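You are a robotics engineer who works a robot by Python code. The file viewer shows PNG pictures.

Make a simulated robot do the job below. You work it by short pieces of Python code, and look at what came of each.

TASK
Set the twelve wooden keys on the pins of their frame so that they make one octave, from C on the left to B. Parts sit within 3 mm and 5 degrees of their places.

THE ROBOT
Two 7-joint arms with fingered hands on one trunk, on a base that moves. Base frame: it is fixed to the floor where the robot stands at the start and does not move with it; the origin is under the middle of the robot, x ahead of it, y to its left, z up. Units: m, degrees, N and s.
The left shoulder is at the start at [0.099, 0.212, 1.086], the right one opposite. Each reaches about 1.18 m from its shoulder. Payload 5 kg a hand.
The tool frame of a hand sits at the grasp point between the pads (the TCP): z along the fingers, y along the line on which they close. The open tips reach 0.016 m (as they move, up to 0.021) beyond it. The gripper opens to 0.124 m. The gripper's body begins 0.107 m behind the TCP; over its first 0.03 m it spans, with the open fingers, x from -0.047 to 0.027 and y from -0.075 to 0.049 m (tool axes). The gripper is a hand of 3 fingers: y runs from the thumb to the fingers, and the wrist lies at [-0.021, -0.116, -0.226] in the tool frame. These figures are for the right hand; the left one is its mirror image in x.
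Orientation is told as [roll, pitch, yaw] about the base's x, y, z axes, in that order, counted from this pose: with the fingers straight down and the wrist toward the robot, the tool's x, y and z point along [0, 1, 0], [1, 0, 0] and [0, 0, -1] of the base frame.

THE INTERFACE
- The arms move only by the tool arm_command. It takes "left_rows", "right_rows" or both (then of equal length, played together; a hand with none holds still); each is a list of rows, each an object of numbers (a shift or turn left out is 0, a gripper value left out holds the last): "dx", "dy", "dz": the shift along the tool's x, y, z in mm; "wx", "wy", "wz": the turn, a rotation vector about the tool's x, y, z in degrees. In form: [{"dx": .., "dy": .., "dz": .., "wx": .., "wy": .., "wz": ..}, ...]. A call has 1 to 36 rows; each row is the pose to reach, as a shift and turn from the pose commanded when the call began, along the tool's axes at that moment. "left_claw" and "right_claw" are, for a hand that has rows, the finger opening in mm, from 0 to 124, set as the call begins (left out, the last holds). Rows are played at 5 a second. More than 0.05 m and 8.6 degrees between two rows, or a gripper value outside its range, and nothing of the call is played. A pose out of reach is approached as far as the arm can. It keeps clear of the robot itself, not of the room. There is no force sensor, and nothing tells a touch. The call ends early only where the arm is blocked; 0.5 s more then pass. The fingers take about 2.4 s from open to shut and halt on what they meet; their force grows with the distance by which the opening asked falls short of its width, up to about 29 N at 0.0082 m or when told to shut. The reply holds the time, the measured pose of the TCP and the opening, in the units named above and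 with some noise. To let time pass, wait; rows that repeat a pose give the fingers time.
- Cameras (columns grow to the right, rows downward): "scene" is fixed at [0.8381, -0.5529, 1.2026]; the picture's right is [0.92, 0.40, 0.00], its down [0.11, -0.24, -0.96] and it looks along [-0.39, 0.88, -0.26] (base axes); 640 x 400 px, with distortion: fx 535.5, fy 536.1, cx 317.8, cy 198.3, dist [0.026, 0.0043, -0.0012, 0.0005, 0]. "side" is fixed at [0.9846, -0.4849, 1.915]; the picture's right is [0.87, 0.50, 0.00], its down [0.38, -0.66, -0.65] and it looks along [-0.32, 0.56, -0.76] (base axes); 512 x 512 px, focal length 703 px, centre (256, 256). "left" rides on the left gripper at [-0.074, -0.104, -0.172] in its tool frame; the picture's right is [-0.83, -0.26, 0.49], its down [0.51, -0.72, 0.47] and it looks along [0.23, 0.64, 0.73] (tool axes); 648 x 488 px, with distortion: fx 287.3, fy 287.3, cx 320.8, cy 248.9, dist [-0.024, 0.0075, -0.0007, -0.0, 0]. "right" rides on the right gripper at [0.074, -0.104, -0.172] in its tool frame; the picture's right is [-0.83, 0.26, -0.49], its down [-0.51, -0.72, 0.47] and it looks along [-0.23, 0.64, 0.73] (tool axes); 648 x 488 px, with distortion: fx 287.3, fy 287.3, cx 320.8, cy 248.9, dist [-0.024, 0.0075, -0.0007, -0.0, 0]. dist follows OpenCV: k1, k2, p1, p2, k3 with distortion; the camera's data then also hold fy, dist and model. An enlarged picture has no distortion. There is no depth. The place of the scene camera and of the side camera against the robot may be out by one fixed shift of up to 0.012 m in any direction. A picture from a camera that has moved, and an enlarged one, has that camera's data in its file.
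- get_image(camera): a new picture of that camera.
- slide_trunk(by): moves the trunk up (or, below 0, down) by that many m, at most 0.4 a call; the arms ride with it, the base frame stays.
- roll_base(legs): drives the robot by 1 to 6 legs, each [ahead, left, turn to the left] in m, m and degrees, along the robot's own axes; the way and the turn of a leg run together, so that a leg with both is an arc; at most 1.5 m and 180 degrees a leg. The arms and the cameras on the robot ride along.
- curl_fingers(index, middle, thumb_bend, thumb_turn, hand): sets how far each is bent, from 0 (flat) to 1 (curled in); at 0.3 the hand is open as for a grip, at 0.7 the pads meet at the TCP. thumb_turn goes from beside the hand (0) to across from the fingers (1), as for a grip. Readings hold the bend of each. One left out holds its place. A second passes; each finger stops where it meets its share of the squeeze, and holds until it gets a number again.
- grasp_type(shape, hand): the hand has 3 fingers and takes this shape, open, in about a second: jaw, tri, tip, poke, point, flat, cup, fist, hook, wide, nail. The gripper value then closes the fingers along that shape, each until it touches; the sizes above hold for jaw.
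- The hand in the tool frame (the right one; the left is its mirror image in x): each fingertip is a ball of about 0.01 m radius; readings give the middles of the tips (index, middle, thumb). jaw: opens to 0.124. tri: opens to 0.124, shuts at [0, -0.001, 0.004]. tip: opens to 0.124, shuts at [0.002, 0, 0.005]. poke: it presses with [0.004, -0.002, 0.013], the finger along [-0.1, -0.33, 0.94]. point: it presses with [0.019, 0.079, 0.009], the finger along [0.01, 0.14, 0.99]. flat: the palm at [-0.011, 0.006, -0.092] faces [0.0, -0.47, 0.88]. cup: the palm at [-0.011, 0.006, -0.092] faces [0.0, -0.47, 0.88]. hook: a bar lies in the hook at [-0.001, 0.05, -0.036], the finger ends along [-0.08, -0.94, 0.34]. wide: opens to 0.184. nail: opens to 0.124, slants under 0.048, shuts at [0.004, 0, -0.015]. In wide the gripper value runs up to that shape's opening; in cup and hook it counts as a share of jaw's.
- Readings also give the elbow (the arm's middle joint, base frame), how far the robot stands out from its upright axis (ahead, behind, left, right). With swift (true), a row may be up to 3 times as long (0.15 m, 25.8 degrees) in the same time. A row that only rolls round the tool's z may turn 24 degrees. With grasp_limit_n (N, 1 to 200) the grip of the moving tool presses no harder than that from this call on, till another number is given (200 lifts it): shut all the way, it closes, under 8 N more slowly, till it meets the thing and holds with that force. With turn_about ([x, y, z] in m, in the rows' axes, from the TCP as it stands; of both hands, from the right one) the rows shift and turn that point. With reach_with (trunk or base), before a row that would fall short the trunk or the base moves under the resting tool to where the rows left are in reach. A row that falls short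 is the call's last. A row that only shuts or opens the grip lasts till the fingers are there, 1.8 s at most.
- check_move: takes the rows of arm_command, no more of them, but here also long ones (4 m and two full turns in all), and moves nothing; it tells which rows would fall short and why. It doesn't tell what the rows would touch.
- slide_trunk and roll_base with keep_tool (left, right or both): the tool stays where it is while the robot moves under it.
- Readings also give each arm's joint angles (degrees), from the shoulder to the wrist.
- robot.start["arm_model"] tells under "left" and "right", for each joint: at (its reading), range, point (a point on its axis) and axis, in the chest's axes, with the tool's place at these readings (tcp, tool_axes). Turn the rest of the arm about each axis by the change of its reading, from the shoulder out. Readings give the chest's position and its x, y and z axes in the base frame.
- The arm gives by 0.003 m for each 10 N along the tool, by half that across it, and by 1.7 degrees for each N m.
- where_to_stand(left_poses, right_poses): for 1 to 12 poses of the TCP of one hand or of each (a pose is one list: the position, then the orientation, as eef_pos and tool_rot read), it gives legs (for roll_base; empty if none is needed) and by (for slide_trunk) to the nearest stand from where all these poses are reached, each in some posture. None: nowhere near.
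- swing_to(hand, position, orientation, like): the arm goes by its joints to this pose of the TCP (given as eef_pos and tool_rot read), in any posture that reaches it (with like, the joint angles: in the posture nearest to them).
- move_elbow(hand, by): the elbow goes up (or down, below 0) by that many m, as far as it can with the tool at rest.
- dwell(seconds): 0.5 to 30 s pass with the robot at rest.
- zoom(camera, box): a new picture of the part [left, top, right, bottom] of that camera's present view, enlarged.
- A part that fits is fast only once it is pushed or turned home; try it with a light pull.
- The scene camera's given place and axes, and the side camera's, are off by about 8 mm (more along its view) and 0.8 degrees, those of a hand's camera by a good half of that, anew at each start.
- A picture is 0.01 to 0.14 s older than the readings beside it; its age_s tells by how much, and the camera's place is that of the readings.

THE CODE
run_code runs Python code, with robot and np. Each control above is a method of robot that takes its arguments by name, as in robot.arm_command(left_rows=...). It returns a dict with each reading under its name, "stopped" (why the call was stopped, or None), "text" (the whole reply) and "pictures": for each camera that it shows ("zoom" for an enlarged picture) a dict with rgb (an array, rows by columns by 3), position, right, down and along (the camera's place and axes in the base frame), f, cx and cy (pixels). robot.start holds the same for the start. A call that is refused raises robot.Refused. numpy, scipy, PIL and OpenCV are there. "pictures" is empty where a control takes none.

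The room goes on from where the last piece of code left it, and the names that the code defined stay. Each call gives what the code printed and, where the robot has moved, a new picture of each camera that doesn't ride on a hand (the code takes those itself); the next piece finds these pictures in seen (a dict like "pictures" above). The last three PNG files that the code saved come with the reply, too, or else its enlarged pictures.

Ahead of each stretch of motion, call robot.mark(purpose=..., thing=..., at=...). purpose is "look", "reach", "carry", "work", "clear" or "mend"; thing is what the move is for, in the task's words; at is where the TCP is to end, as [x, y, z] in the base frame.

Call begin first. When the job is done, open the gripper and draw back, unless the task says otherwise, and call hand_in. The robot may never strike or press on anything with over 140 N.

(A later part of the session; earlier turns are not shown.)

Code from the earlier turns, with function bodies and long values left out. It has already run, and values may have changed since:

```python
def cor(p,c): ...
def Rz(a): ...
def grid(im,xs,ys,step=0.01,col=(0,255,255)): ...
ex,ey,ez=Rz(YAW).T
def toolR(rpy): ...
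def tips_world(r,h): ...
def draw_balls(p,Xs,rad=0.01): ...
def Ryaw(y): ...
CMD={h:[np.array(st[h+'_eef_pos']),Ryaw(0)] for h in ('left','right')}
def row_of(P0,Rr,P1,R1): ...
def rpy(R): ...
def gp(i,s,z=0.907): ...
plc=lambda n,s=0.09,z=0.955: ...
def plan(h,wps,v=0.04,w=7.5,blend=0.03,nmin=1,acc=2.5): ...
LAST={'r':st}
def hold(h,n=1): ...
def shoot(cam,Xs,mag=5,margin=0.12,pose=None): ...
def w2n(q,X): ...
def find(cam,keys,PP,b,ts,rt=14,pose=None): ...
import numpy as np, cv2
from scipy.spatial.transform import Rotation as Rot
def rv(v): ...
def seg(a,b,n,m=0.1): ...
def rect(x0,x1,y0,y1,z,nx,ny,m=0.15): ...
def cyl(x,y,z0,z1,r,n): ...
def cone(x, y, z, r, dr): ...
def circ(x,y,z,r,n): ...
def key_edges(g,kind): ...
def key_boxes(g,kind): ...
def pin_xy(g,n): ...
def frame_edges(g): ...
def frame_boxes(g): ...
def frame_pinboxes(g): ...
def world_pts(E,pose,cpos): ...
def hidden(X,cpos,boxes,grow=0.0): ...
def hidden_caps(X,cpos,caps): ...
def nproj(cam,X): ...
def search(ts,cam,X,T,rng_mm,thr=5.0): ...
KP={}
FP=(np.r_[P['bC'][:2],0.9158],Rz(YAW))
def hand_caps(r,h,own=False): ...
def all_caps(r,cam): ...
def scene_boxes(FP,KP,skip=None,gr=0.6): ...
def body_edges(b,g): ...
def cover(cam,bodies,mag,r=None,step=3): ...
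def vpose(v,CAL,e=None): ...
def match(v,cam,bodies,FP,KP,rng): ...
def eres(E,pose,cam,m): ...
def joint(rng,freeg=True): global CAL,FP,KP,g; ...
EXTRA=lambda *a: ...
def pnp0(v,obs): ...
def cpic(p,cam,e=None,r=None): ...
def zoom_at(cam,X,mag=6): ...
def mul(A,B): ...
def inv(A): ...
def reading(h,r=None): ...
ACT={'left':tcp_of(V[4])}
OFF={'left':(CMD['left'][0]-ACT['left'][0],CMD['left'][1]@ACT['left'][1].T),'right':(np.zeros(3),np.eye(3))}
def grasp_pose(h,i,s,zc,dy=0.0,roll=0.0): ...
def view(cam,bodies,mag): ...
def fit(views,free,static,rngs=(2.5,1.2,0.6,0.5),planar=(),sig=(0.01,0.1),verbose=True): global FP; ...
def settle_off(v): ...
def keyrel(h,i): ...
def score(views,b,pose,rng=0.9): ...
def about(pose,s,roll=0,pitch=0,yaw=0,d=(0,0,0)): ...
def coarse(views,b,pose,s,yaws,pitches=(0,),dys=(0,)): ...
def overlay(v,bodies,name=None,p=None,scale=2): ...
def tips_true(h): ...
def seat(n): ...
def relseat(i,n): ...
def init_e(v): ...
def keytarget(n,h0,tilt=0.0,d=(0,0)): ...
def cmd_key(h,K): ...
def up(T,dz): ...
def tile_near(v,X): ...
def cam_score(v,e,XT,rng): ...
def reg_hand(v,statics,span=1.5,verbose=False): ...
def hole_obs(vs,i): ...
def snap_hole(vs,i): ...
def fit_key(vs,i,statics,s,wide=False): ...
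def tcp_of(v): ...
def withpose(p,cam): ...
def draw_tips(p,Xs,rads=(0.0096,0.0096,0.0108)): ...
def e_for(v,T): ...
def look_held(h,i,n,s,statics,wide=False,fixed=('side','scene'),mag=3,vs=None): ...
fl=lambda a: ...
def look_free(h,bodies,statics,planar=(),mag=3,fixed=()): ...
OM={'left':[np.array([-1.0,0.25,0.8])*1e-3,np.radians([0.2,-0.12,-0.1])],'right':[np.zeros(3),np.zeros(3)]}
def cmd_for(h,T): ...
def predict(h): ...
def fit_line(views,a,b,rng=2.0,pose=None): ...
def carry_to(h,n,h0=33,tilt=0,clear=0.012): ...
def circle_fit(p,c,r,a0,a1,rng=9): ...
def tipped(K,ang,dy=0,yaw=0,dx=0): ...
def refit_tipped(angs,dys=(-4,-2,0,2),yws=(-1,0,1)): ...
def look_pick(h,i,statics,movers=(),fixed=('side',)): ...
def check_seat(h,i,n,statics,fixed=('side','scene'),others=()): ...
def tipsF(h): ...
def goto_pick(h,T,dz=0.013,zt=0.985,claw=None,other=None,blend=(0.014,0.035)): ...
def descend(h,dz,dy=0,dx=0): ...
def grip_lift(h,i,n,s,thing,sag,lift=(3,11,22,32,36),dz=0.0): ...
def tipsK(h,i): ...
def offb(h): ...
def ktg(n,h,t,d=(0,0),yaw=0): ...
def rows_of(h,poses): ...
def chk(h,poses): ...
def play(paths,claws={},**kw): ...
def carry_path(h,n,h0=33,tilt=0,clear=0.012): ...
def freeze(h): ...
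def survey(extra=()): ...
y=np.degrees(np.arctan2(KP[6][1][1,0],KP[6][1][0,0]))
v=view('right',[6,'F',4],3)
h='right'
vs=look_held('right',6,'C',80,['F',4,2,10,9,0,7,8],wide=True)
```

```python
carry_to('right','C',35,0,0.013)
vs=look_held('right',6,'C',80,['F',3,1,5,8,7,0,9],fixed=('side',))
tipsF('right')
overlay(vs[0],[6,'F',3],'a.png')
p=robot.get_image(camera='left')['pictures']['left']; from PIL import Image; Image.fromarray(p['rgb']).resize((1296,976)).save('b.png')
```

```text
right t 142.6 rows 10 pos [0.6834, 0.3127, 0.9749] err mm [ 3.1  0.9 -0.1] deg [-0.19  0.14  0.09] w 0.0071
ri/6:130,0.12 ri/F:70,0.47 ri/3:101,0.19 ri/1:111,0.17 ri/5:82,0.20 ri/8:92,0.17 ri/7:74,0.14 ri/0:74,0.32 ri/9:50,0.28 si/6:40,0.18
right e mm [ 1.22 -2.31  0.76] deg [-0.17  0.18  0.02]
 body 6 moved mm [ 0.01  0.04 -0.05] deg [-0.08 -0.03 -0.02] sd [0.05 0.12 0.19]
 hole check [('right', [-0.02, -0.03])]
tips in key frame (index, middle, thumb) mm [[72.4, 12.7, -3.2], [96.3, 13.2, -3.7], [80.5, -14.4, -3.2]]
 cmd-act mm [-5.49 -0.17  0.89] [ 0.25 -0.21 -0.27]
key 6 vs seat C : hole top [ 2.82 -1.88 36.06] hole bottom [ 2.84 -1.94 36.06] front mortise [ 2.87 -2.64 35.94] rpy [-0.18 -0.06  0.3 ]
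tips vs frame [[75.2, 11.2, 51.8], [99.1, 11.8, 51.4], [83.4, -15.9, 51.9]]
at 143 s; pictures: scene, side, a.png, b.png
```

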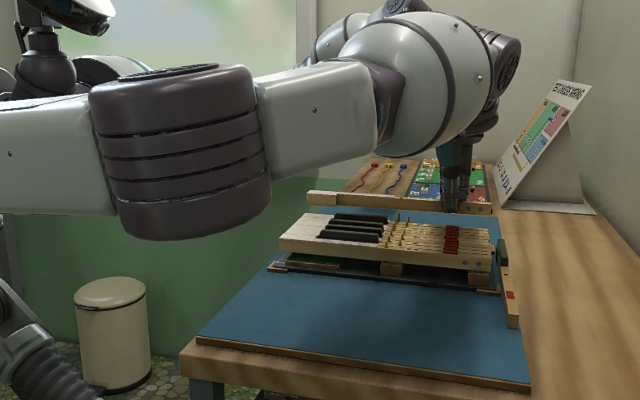

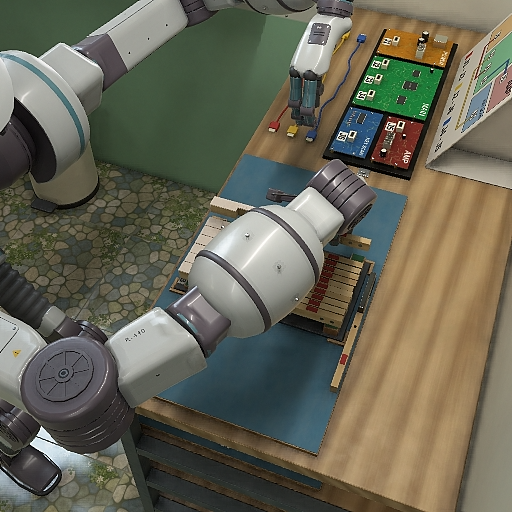

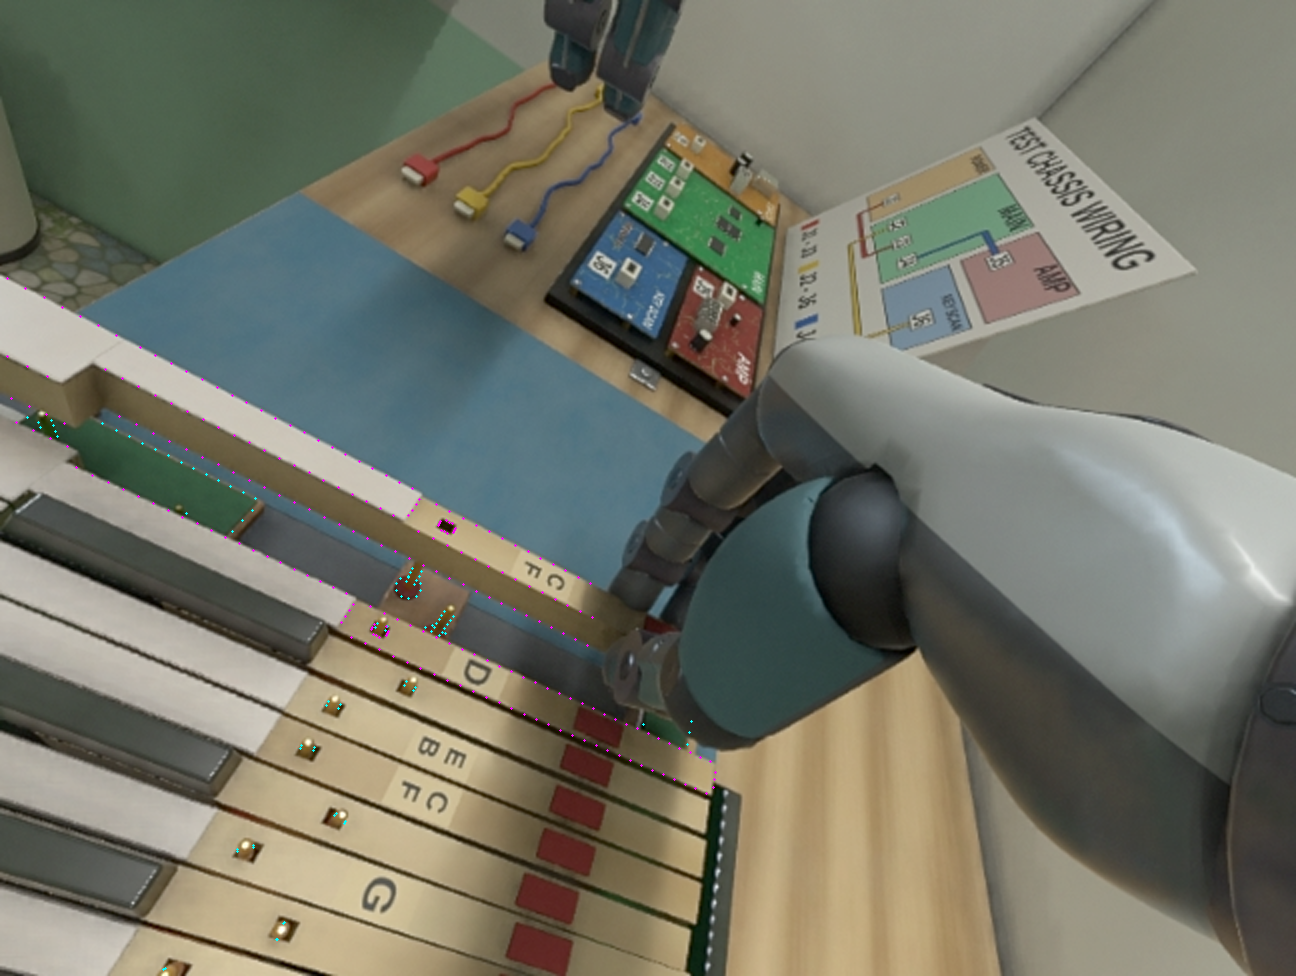

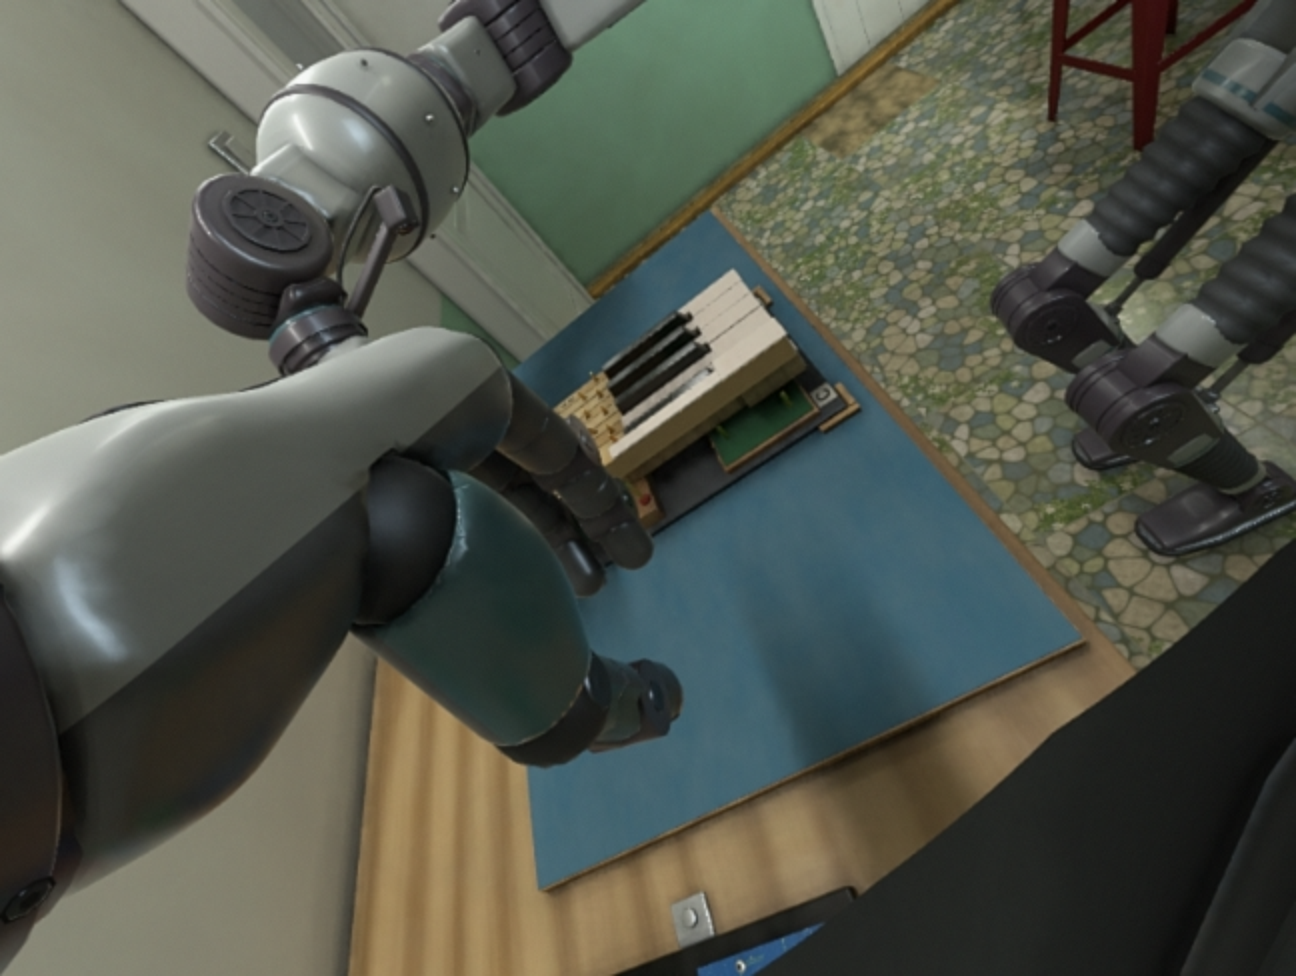

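```python
vs=look_held('right',6,'C',80,['F',3,1,5,8,7,0,9],fixed=('side','scene'))
print(LAST['r']['right_joint_angles'] if 'right_joint_angles' in LAST['r'] else LAST['r'].keys())
overlay(vs[2],[6],'c.png'); overlay(vs[1],[6],'b.png')
```

```text
ri/6:130,0.12 ri/F:70,0.52 ri/3:101,0.17 ri/1:111,0.16 ri/5:82,0.22 ri/8:92,0.16 ri/7:74,0.14 ri/0:74,0.31 ri/9:50,0.31 si/6:40,0.07 sc/6:160,0.11
right e mm [ 1.23 -2.36  0.82] deg [-0.08  0.2   0.03]
 body 6 moved mm [ 0.01  0.02 -0.03] deg [-0.08 -0.02 -0.02] sd [0.03 0.03 0.03]
 hole check [('right', [-0.03, -0.03]), ('scene', [0.02, -0.01])]
tips in key frame (index, middle, thumb) mm [[72.4, 12.8, -3.5], [96.3, 13.4, -3.9], [80.5, -14.3, -3.4]]
 cmd-act mm [-5.5  -0.12  0.84] [ 0.16 -0.24 -0.27]
key 6 vs seat C : hole top [ 2.83 -2.06 36.32] hole bottom [ 2.86 -2.05 36.32] front mortise [ 2.88 -2.69 36.14] rpy [ 0.02 -0.08  0.28]
dict_keys(['stopped', 'text', 'time_s', 'left_eef_pos', 'left_tool_rot', 'left_gripper_width', 'left_shape', 'left_bend', 'left_fingertips', 'left_joint angles', 'left_elbow', 'right_eef_pos', 'right_tool_rot', 'right_gripper_width', 'right_shape', 'right_bend', 'right_fingertips', 'right_joint angles', 'right_elbow', "right joints allow a turn about the tool's z of", 'trunk travel left (down, up)', 'robot x, y, heading', 'stands out', 'chest position', 'chest axes', 'pictures'])
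at 143 s; pictures: c.png, b.png
```

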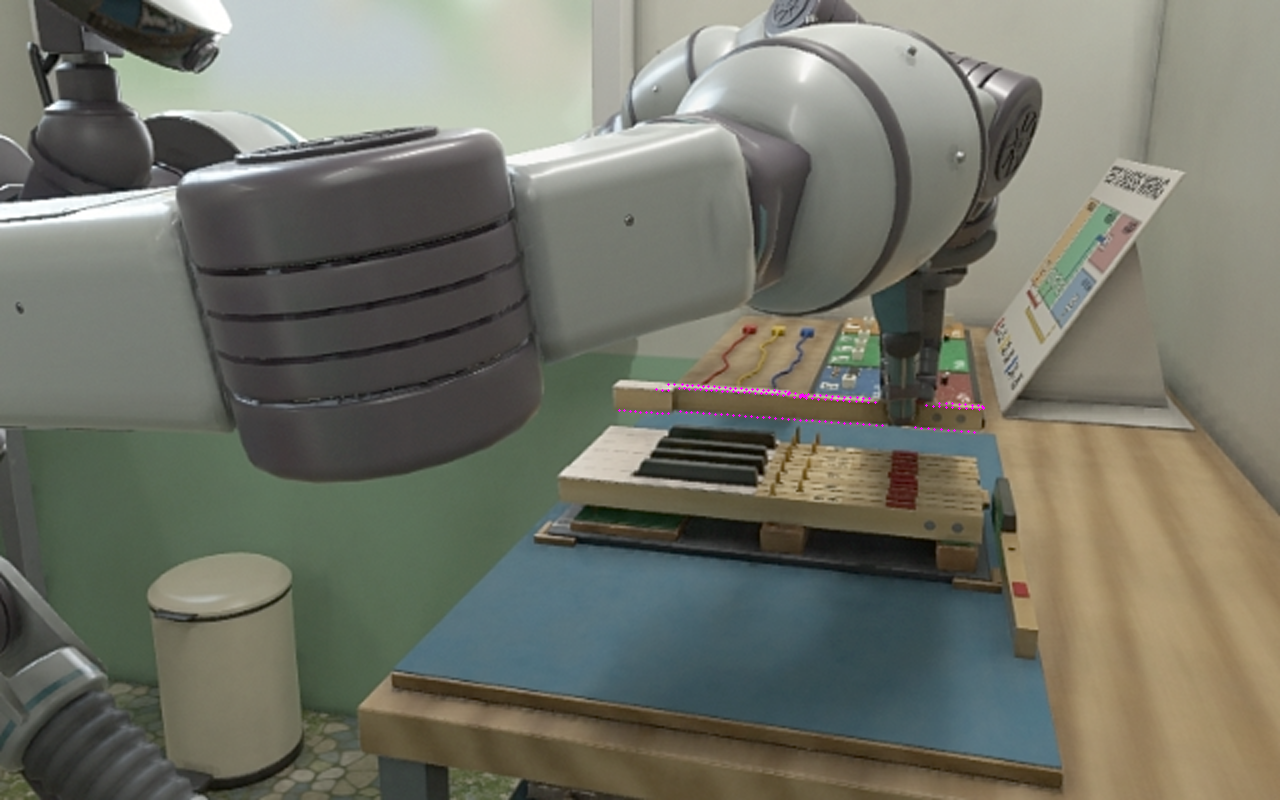

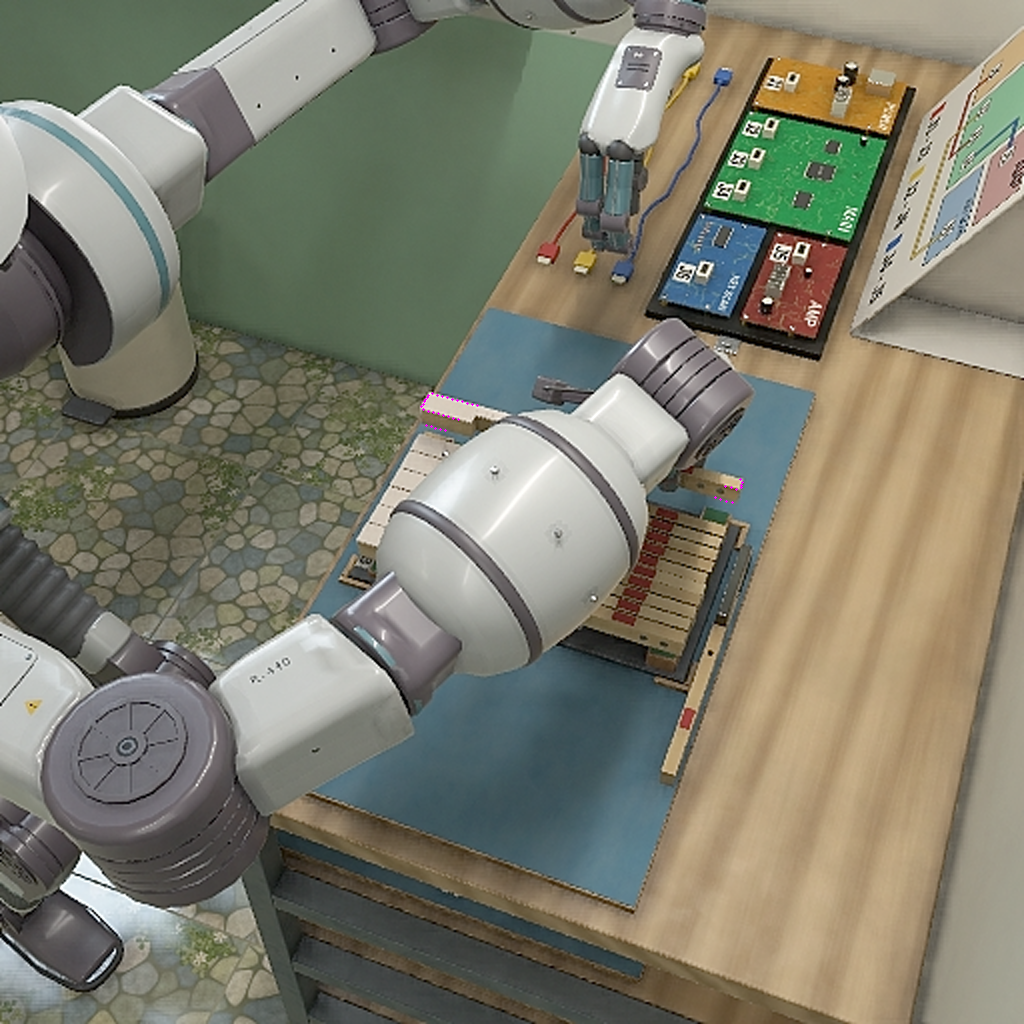

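```python
print(offb('right')[0]*1e3)
play({h:[cmd_key(h,ktg('C',z,0,(0,0))) for z in (34.5,32.5,31.3)]})
vs=look_held('right',6,'C',80,['F',3,1,5,8,7,0,9],fixed=('side','scene'))
```

```text
[-4.5408  0.0026  1.2233]
right t 143.5 rows 3 pos [0.6794, 0.3138, 0.9713] err mm [1.2 0.6 1. ] deg [-0.15 -0.2  -0.18] w 0.0071
ri/6:130,0.13 ri/F:72,0.54 ri/3:100,0.16 ri/1:111,0.18 ri/5:82,0.19 ri/8:93,0.15 ri/7:73,0.16 ri/0:80,0.36 ri/9:62,0.62 si/6:39,0.15 sc/6:165,0.09
right e mm [ 1.6  -0.9  -0.39] deg [-0.1   0.07  0.03]
 body 6 moved mm [ 0.04 -0.   -0.01] deg [-0.05 -0.02 -0.01] sd [0.03 0.03 0.02]
 hole check [('right', [-0.06, -0.03]), ('scene', [-0.02, 0.08])]
tips in key frame (index, middle, thumb) mm [[72.4, 12.9, -3.7], [96.3, 13.4, -4.2], [80.5, -14.2, -3.6]]
 cmd-act mm [-3.4  -0.62  0.83] [ 0.12 -0.03  0.09]
key 6 vs seat C : hole top [-1.    1.04 31.57] hole bottom [-0.93  1.05 31.57] front mortise [-0.95  1.58 31.08] rpy [ 0.02 -0.21 -0.23]
at 143 s; pictures: scene, side, 1344_zoom.png, 1346_zoom.png, 1347_zoom.png
```

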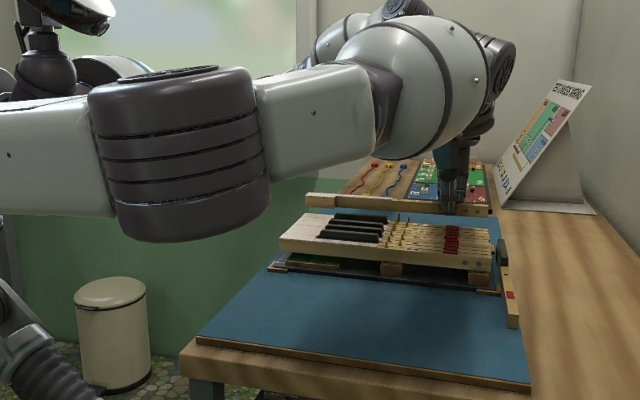

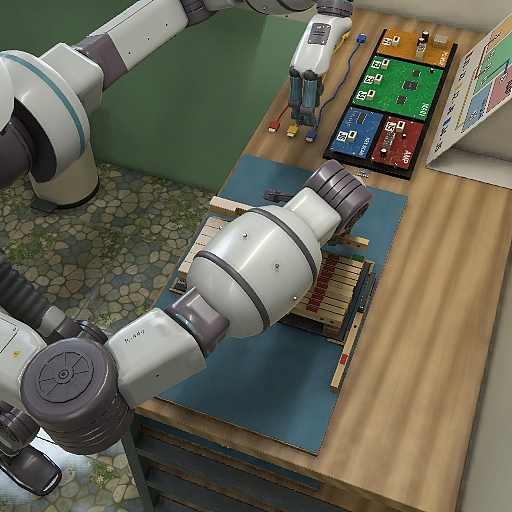

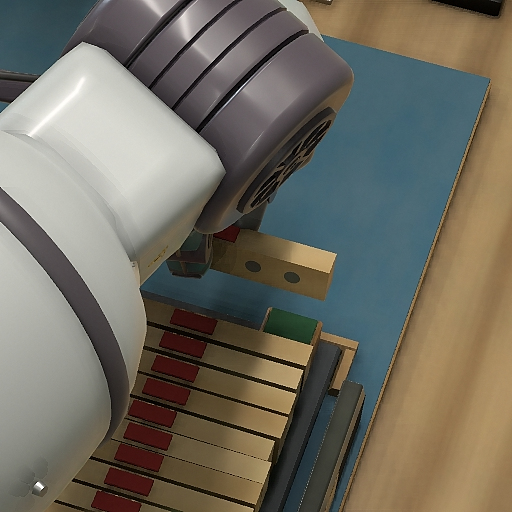

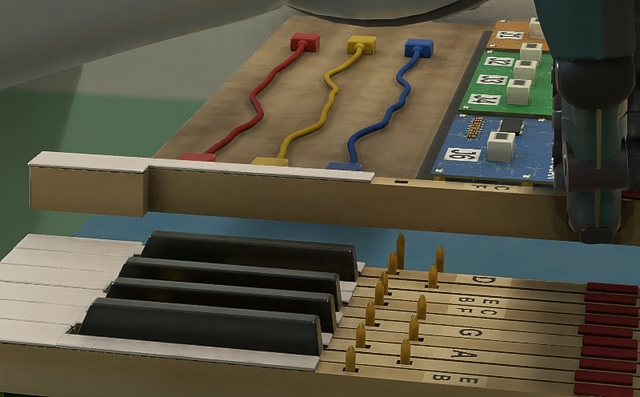

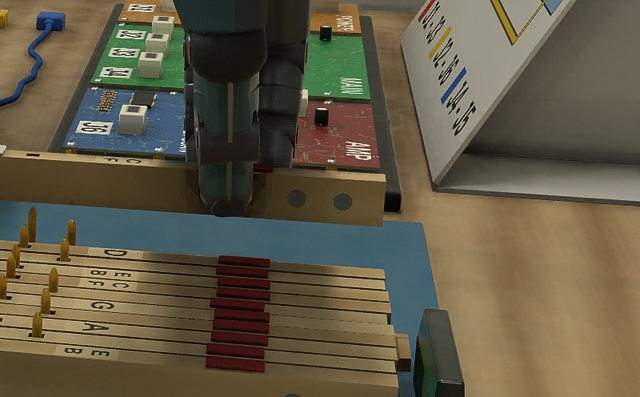

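```python
OM['right']=[np.array([-3.9,-0.3,1.1])*1e-3,np.radians([0.12,-0.1,-0.05])]
play({h:[cmd_key(h,ktg('C',z,0,(0,0))) for z in (30.3,28.5,26,24,23.2)]})
vs=look_held('right',6,'C',80,['F',3,1,5,8,7,0,9],fixed=('side','scene'))
tipsF('right');overlay(vs[0],[6,'F',3],'a.png')
```

```text
right t 144.7 rows 5 pos [0.6795, 0.3136, 0.962] err mm [0.4 0.9 0.3] deg [-0.27  0.11  0.29] w 0.0071
ri/6:128,0.13 ri/F:58,0.60 ri/3:99,0.17 ri/1:111,0.17 ri/5:82,0.20 ri/8:93,0.17 ri/7:71,0.15 ri/0:76,0.37 ri/9:44,0.31 si/6:40,0.11 sc/6:161,0.10
right e mm [ 1.28 -1.18  0.44] deg [0.01 0.08 0.04]
 body 6 moved mm [ 0.04 -0.   -0.01] deg [-0.08 -0.03 -0.01] sd [0.03 0.03 0.03]
 hole check [('right', [-0.03, 0.01]), ('scene', [-0.05, -0.06])]
tips in key frame (index, middle, thumb) mm [[72.4, 12.8, -3.4], [96.3, 13.3, -3.8], [80.5, -14.3, -3.2]]
 cmd-act mm [-2.75 -0.54  0.74] [ 0.18 -0.18 -0.25]
key 6 vs seat C : hole top [-0.79 -0.16 23.67] hole bottom [-0.92 -0.15 23.67] front mortise [-0.89 -0.8  24.63] rpy [0.05 0.41 0.28]
tips vs frame [[71.5, 13.0, 38.7], [95.4, 13.6, 38.1], [79.8, -14.1, 38.8]]
at 145 s; pictures: scene, side, a.png
```

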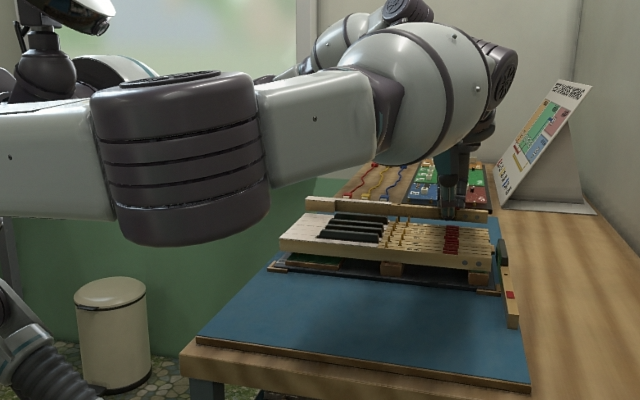

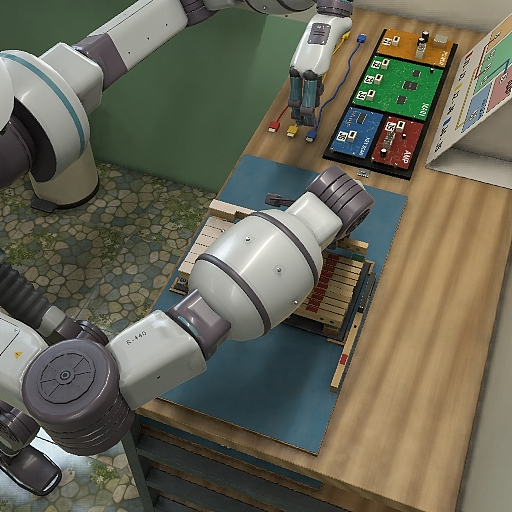

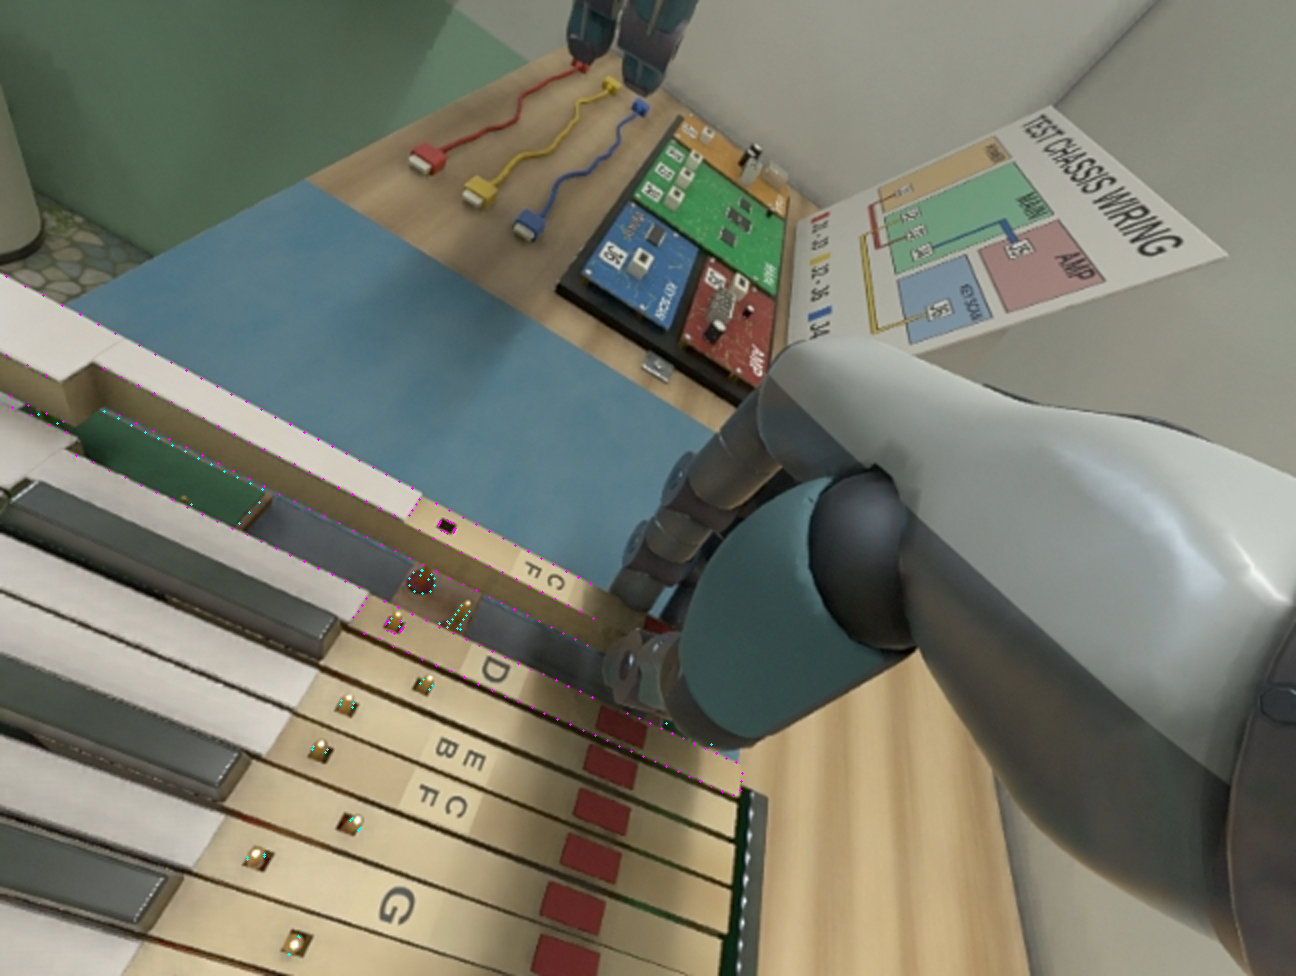

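```python
OM['right']=[np.array([-3.3,-0.45,0.9])*1e-3,np.radians([0.12,-0.1,-0.1])]
play({h:[cmd_key(h,ktg('C',z,t,(0.1,0),-0.1)) for z,t in ((22.2,0.5),(20,1.3),(17.8,2.0),(16.3,2.5))]})
vs=look_held('right',6,'C',80,['F',3,1,5,8,7,0,9],fixed=('side','scene'))
tipsF('right');overlay(vs[0],[6,'F',3],'a.png')
```

```text
right t 145.7 rows 4 pos [0.6796, 0.313, 0.9587] err mm [0.4 0.6 0.2] deg [ 0.15  0.24 -0.07] w 0.0071
ri/6:129,0.16 ri/F:41,0.48 ri/3:92,0.20 ri/1:109,0.18 ri/5:82,0.19 ri/8:91,0.14 ri/7:71,0.16 ri/0:71,0.34 ri/9:43,0.30 si/6:35,0.11 sc/6:153,0.16
right e mm [ 0.91 -0.43  0.81] deg [0.05 0.24 0.01]
 body 6 moved mm [-0.01  0.01 -0.01] deg [-0.04 -0.01 -0.02] sd [0.03 0.03 0.03]
 hole check [('right', [-0.04, -0.0]), ('scene', [0.04, -0.12])]
tips in key frame (index, middle, thumb) mm [[72.2, 12.9, -3.6], [96.2, 13.5, -3.8], [80.5, -14.1, -3.3]]
 cmd-act mm [-1.91 -0.12  0.94] [-0.17 -0.37 -0.01]
key 6 vs seat C : hole top [-1.41  0.05 17.07] hole bottom [-0.78  0.21 17.08] front mortise [-0.74  1.15 12.63] rpy [ 0.47 -1.9  -0.41]
tips vs frame [[71.0, 12.5, 34.9], [94.9, 12.9, 35.5], [79.0, -14.6, 35.3]]
at 146 s; pictures: scene, side, a.png
```

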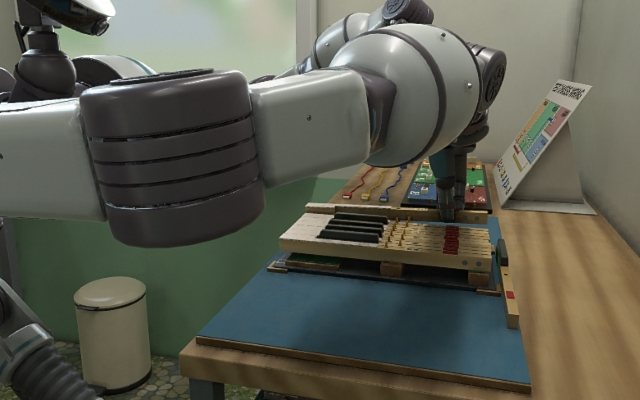

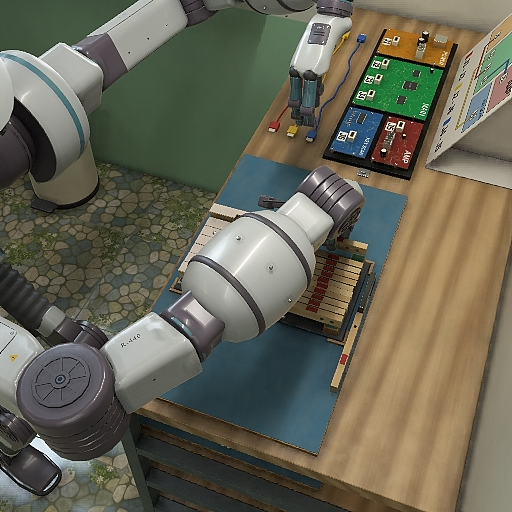

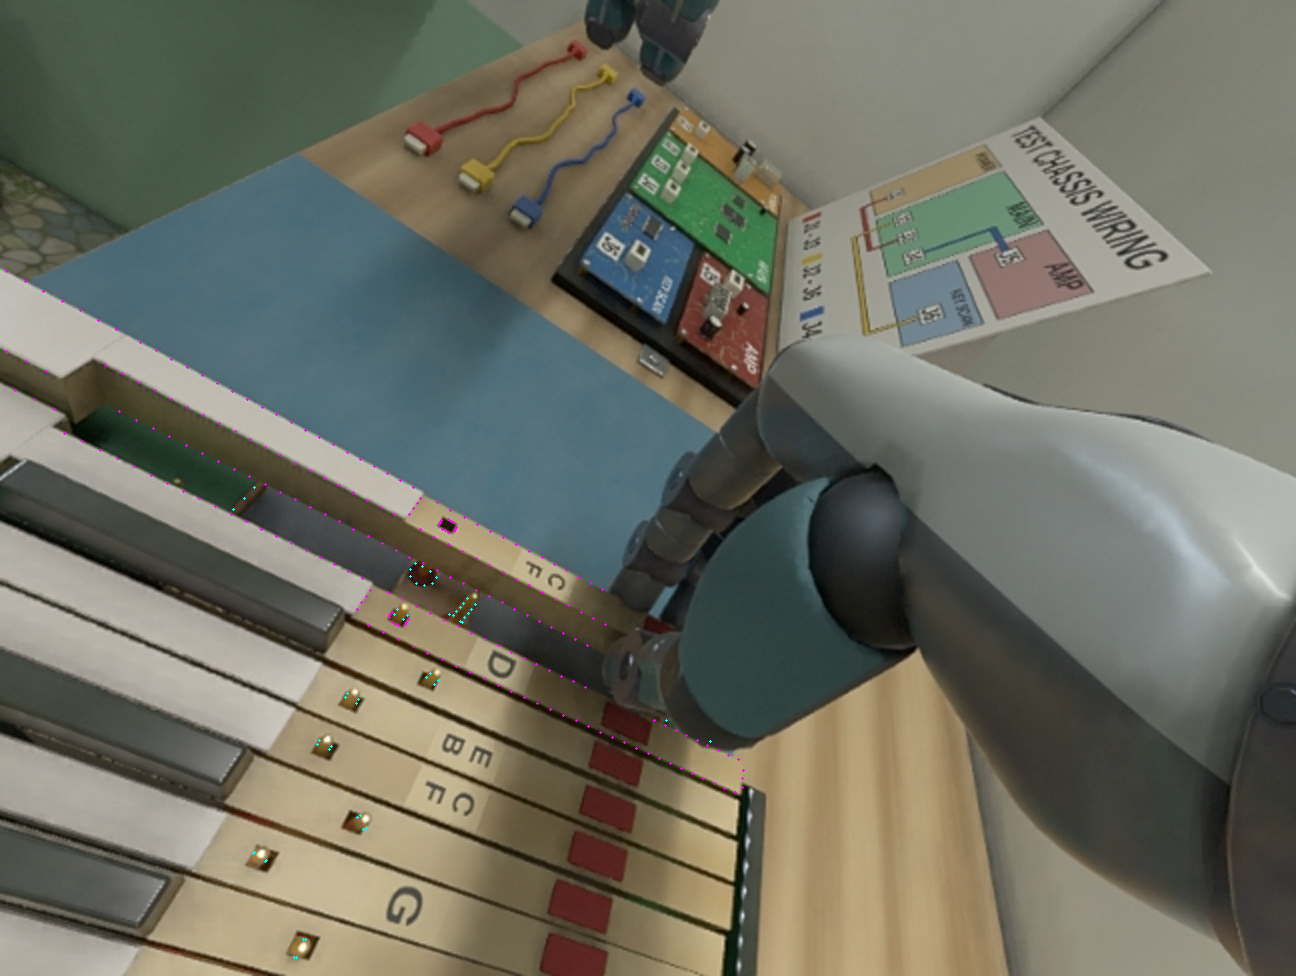

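```python
OM['right']=[np.array([-2.3,-0.3,0.9])*1e-3,np.radians([0.0,-0.25,-0.08])]
play({h:[cmd_key(h,ktg('C',z,t,(0.4,0),0.0)) for z,t in ((16,2.6),(14.6,3.2),(13.2,3.9),(12.2,4.35),(11.9,4.5))]})
vs=look_held('right',6,'C',80,['F',3,1,5,8,7,0,9],fixed=('side','scene'))
tipsF('right');overlay(vs[0],[6,'F',3],'a.png')
```

```text
right t 146.8 rows 5 pos [0.6798, 0.3144, 0.9573] err mm [-0.   1.4  0.4] deg [0.07 0.39 0.05] w 0.0071
ri/6:125,0.24 ri/F:37,0.53 ri/3:95,0.22 ri/1:108,0.21 ri/5:82,0.17 ri/8:91,0.14 ri/7:67,0.16 ri/0:74,0.46 ri/9:48,0.62 si/6:35,0.15 sc/6:145,0.14
right e mm [ 1.04 -2.42  0.25] deg [-0.13  0.13  0.08]
 body 6 moved mm [ 0.05  0.02 -0.02] deg [-0.   -0.01 -0.02] sd [0.03 0.03 0.03]
 hole check [('right', [-0.07, 0.04]), ('scene', [-0.04, -0.21])]
tips in key frame (index, middle, thumb) mm [[72.4, 13.3, -4.1], [96.3, 13.7, -4.2], [80.4, -13.8, -3.8]]
 cmd-act mm [-2.03 -1.35  0.9 ] [ 0.02 -0.53 -0.08]
key 6 vs seat C : hole top [-0.34  0.34 12.75] hole bottom [ 1.05  0.32 12.8 ] front mortise [ 1.44 -0.48  3.05] rpy [-0.08 -4.21  0.35]
tips vs frame [[72.0, 14.1, 32.9], [95.9, 14.7, 34.5], [80.2, -13.0, 33.8]]
at 147 s; pictures: scene, side, a.png
```

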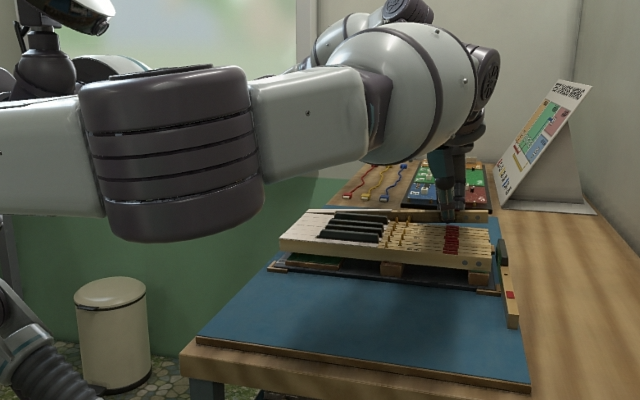

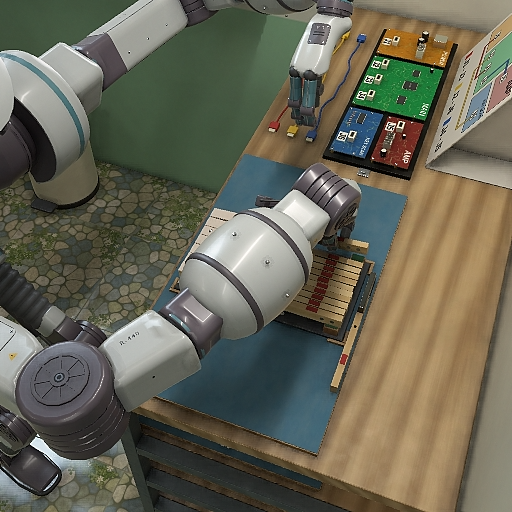

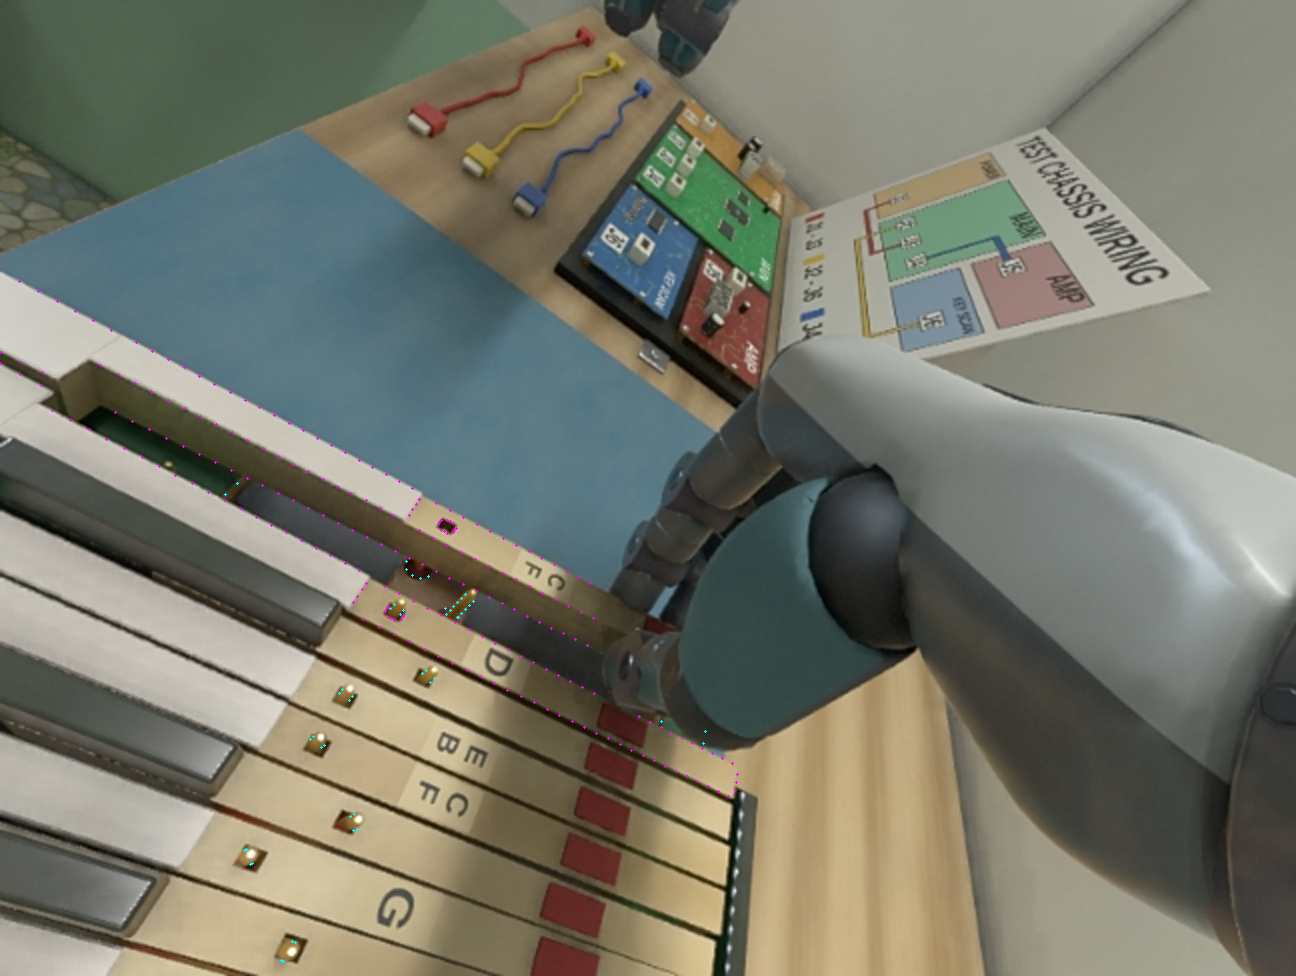

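```python
c=CMD[h]
robot.mark(purpose='clear',thing='white key (C)',at=fl(c[0]+[0,0,0.008]))
play({h:[(c[0]+ez*d*1e-3,c[1]) for d in (0,0,0.5,3,8)]},{h:19})
vs=check_seat('right',6,'C',['F',3,1,5,8,7,0,9],others=(3,))
overlay(vs[0],[6,'F',3],'a.png')
```

```text
right t 149.0 rows 5 pos [0.681, 0.3147, 0.966] err mm [1.2 1.7 1.1] deg [ 0.44 -0.06  0.12] w 0.0203
[(127.8, 0.0, 0.0), (94.4, 0.0, 1.5), (86.9, 2.0, 1.5)]
ri/6:130,0.19 ri/3:89,0.10 ri/F:35,0.41 ri/1:107,0.23 ri/5:82,0.15 ri/8:91,0.15 ri/7:65,0.17 ri/0:51,0.35 ri/9:35,0.66 si/6:29,0.14 si/3:27,0.06 sc/6:108,0.24 sc/3:57,0.10
right e mm [ 1.89 -1.62 -0.46] deg [-0.06 -0.02  0.  ]
 body 6 moved mm [0.65 0.2  0.35] deg [0.11 0.11 0.38] sd [0.04 0.05 0.03]
 body 3 moved mm [ 0.04  0.01 -0.04] deg [-0.23  0.04  0.07] sd [0.03 0.03 0.05]
key 6 vs seat C : hole top [0.67 0.09 0.35] hole bottom [0.64 0.14 0.35] front mortise [ 0.68 -0.75  0.55] rpy [0.13 0.09 0.38]
key 3 vs seat D : hole top [0.21 0.01 0.27] hole bottom [0.2  0.   0.27] front mortise [ 0.2  -0.77  0.33] rpy [-0.02  0.03  0.33]
at 149 s; pictures: scene, side, a.png
```

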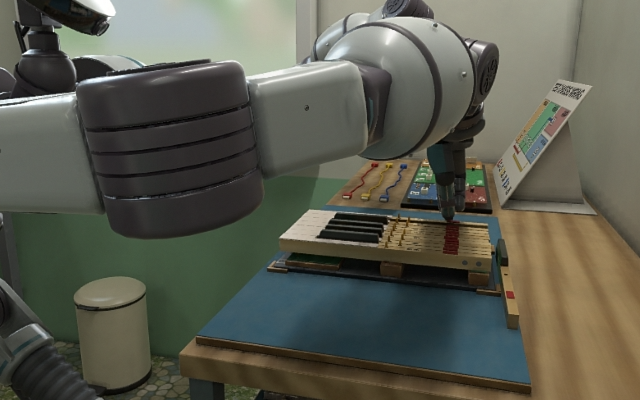

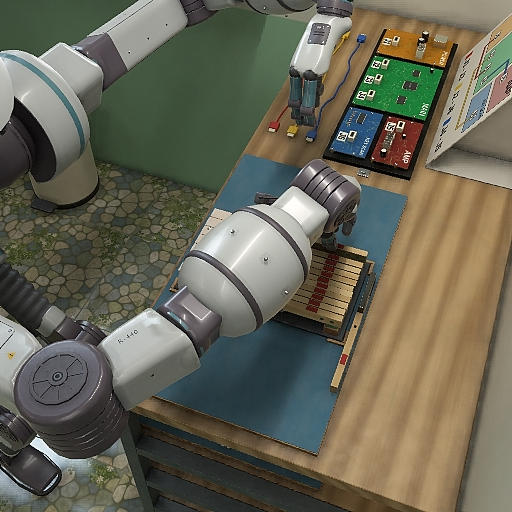

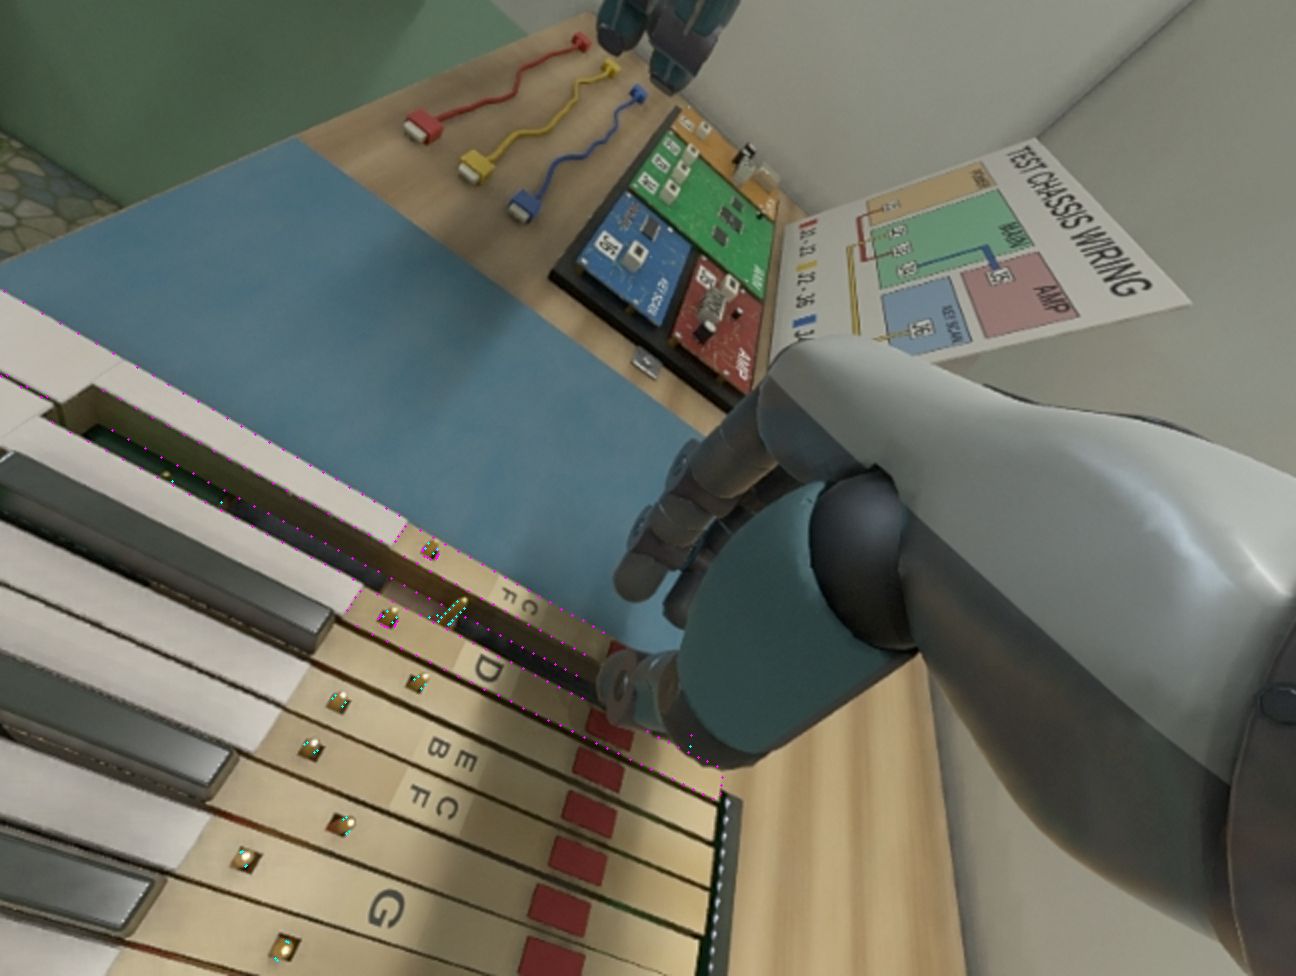

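```python
OM['right']=[np.array([-2.3,0.0,1.4])*1e-3,np.radians([0.0,-0.12,0.0])]
v=[view('side',[11],5),view('scene',[11],5)]
fit(v,[11],[],rngs=(1.5,1,0.6,0.5),planar=(11,))
T11=grasp_pose('right',11,78,-2.8,0,-2.4); print(T11[0],rpy(T11[1]))
c=CMD['right']; Tq=cmd_for('right',up(T11,0.015))
pr=plan('right',[(np.r_[c[0][:2],0.992],c[1]),(np.r_[Tq[0][:2],0.992],Tq[1]),Tq],blend=[0.014,0.035])
print(len(pr),chk('right',pr))
G=mul(inv(T11),KP[11]); TC=mul(keytarget('C#',35,0),inv(G)); TC2=mul(keytarget('C#',12,5.3),inv(G))
print(chk('right',[up(Tq,0.07),Tq,T11,up(T11,0.08),up(TC,0.018),TC2]))
print(LAST['r']['right_joint angles'],LAST['r']['right_elbow'],LAST['r']["right joints allow a turn about the tool's z of"])
print([j['range'] for j in robot.start['arm_model']['right']['joints']] if 'joints' in robot.start['arm_model']['right'] else robot.start['arm_model']['right'])
for p,R in pr: print((((p-FP[0])@FP[1])*1e3).round(0),np.round(rpy(R),0))
```

```text
si/11:146,0.11 sc/11:134,0.06
 body 11 moved mm [0.04 0.01 0.  ] deg [-0.  0. -0.] sd [0.01 0.06 0.  ]
[0.7982 0.1106 0.9112] [-0.0001 -2.4     9.1863]
17 every row is in reach
right fingertips at the last pose, as now bent (base frame): [[0.814, 0.123, 0.923], [0.818, 0.099, 0.923], [0.775, 0.108, 0.924]]
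every row is in reach
right fingertips at the last pose, as now bent (base frame): [[0.687, 0.319, 0.953], [0.711, 0.323, 0.956], [0.701, 0.281, 0.954]]
[132.0, 7.0, -85.1, 84.6, 106.3, -56.8, -24.4] [0.573, -0.2338, 1.1336] [190.0, -120.0]
{'at': [133.18, 36.21, -54.37, 118.52, 75.46, -115.17, 71.54], 'range': [[-66.0, 170.0], [-23.0, 147.0], [-147.0, 147.0], [2.0, 144.0], [-164.0, 164.0], [-115.0, 115.0], [-172.0, 172.0]], 'point': [[0.02, -0.128, 0.0], [0.02, -0.2117, 0.0], [0.1044, -0.2965, 0.0792], [0.2997, -0.4708, 0.2912], [0.2717, -0.3569, 0.3778], [0.1746, -0.0992, 0.4974], [0.2272, -0.0992, 0.4814]], 'axis': [[0.0, -1.0, 0.0], [0.6843, 0.0, -0.7292], [0.5884, -0.5908, 0.5521], [-0.8071, -0.47, 0.3572], [-0.3235, 0.8583, 0.3983], [0.2754, -0.3173, 0.9074], [0.9569, 0.0, -0.2904]], 'slides': [False, False, False, False, False, False, False], 'tcp': [0.4011, -0.0778, 0.3835], 'tool_axes': [[0.0002, 1.0, 0.0007], [0.8078, -0.0005, 0.5894], [0.5894, 0.0004, -0.8078]]}
[78.  1. 54.] [-5. -3. 98.]
[81. -6. 73.] [-5. -3. 98.]
[ 85. -17.  74.] [-4. -3. 91.]
[ 92. -35.  74.] [-4. -3. 84.]
[ 99. -53.  74.] [-4. -4. 76.]
[106. -71.  74.] [-3. -4. 69.]
[113. -89.  74.] [-3. -4. 61.]
[ 120. -108.   74.] [-2. -4. 54.]
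[ 127. -126.   74.] [-2. -4. 47.]
[ 133. -144.   74.] [-1. -3. 39.]
[ 140. -162.   74.] [-1. -3. 32.]
[ 147. -180.   74.] [-1. -3. 25.]
[ 153. -195.   73.] [-0. -3. 17.]
[ 156. -204.   70.] [-0. -2. 10.]
[ 162. -218.   40.] [-0. -2.  9.]
[ 162. -218.   17.] [-0. -2.  9.]
[ 162. -218.    9.] [-0. -2.  9.]
at 149 s; pictures: scene, side, 1411_zoom.png, 1412_zoom.png, 1414_zoom.png
```

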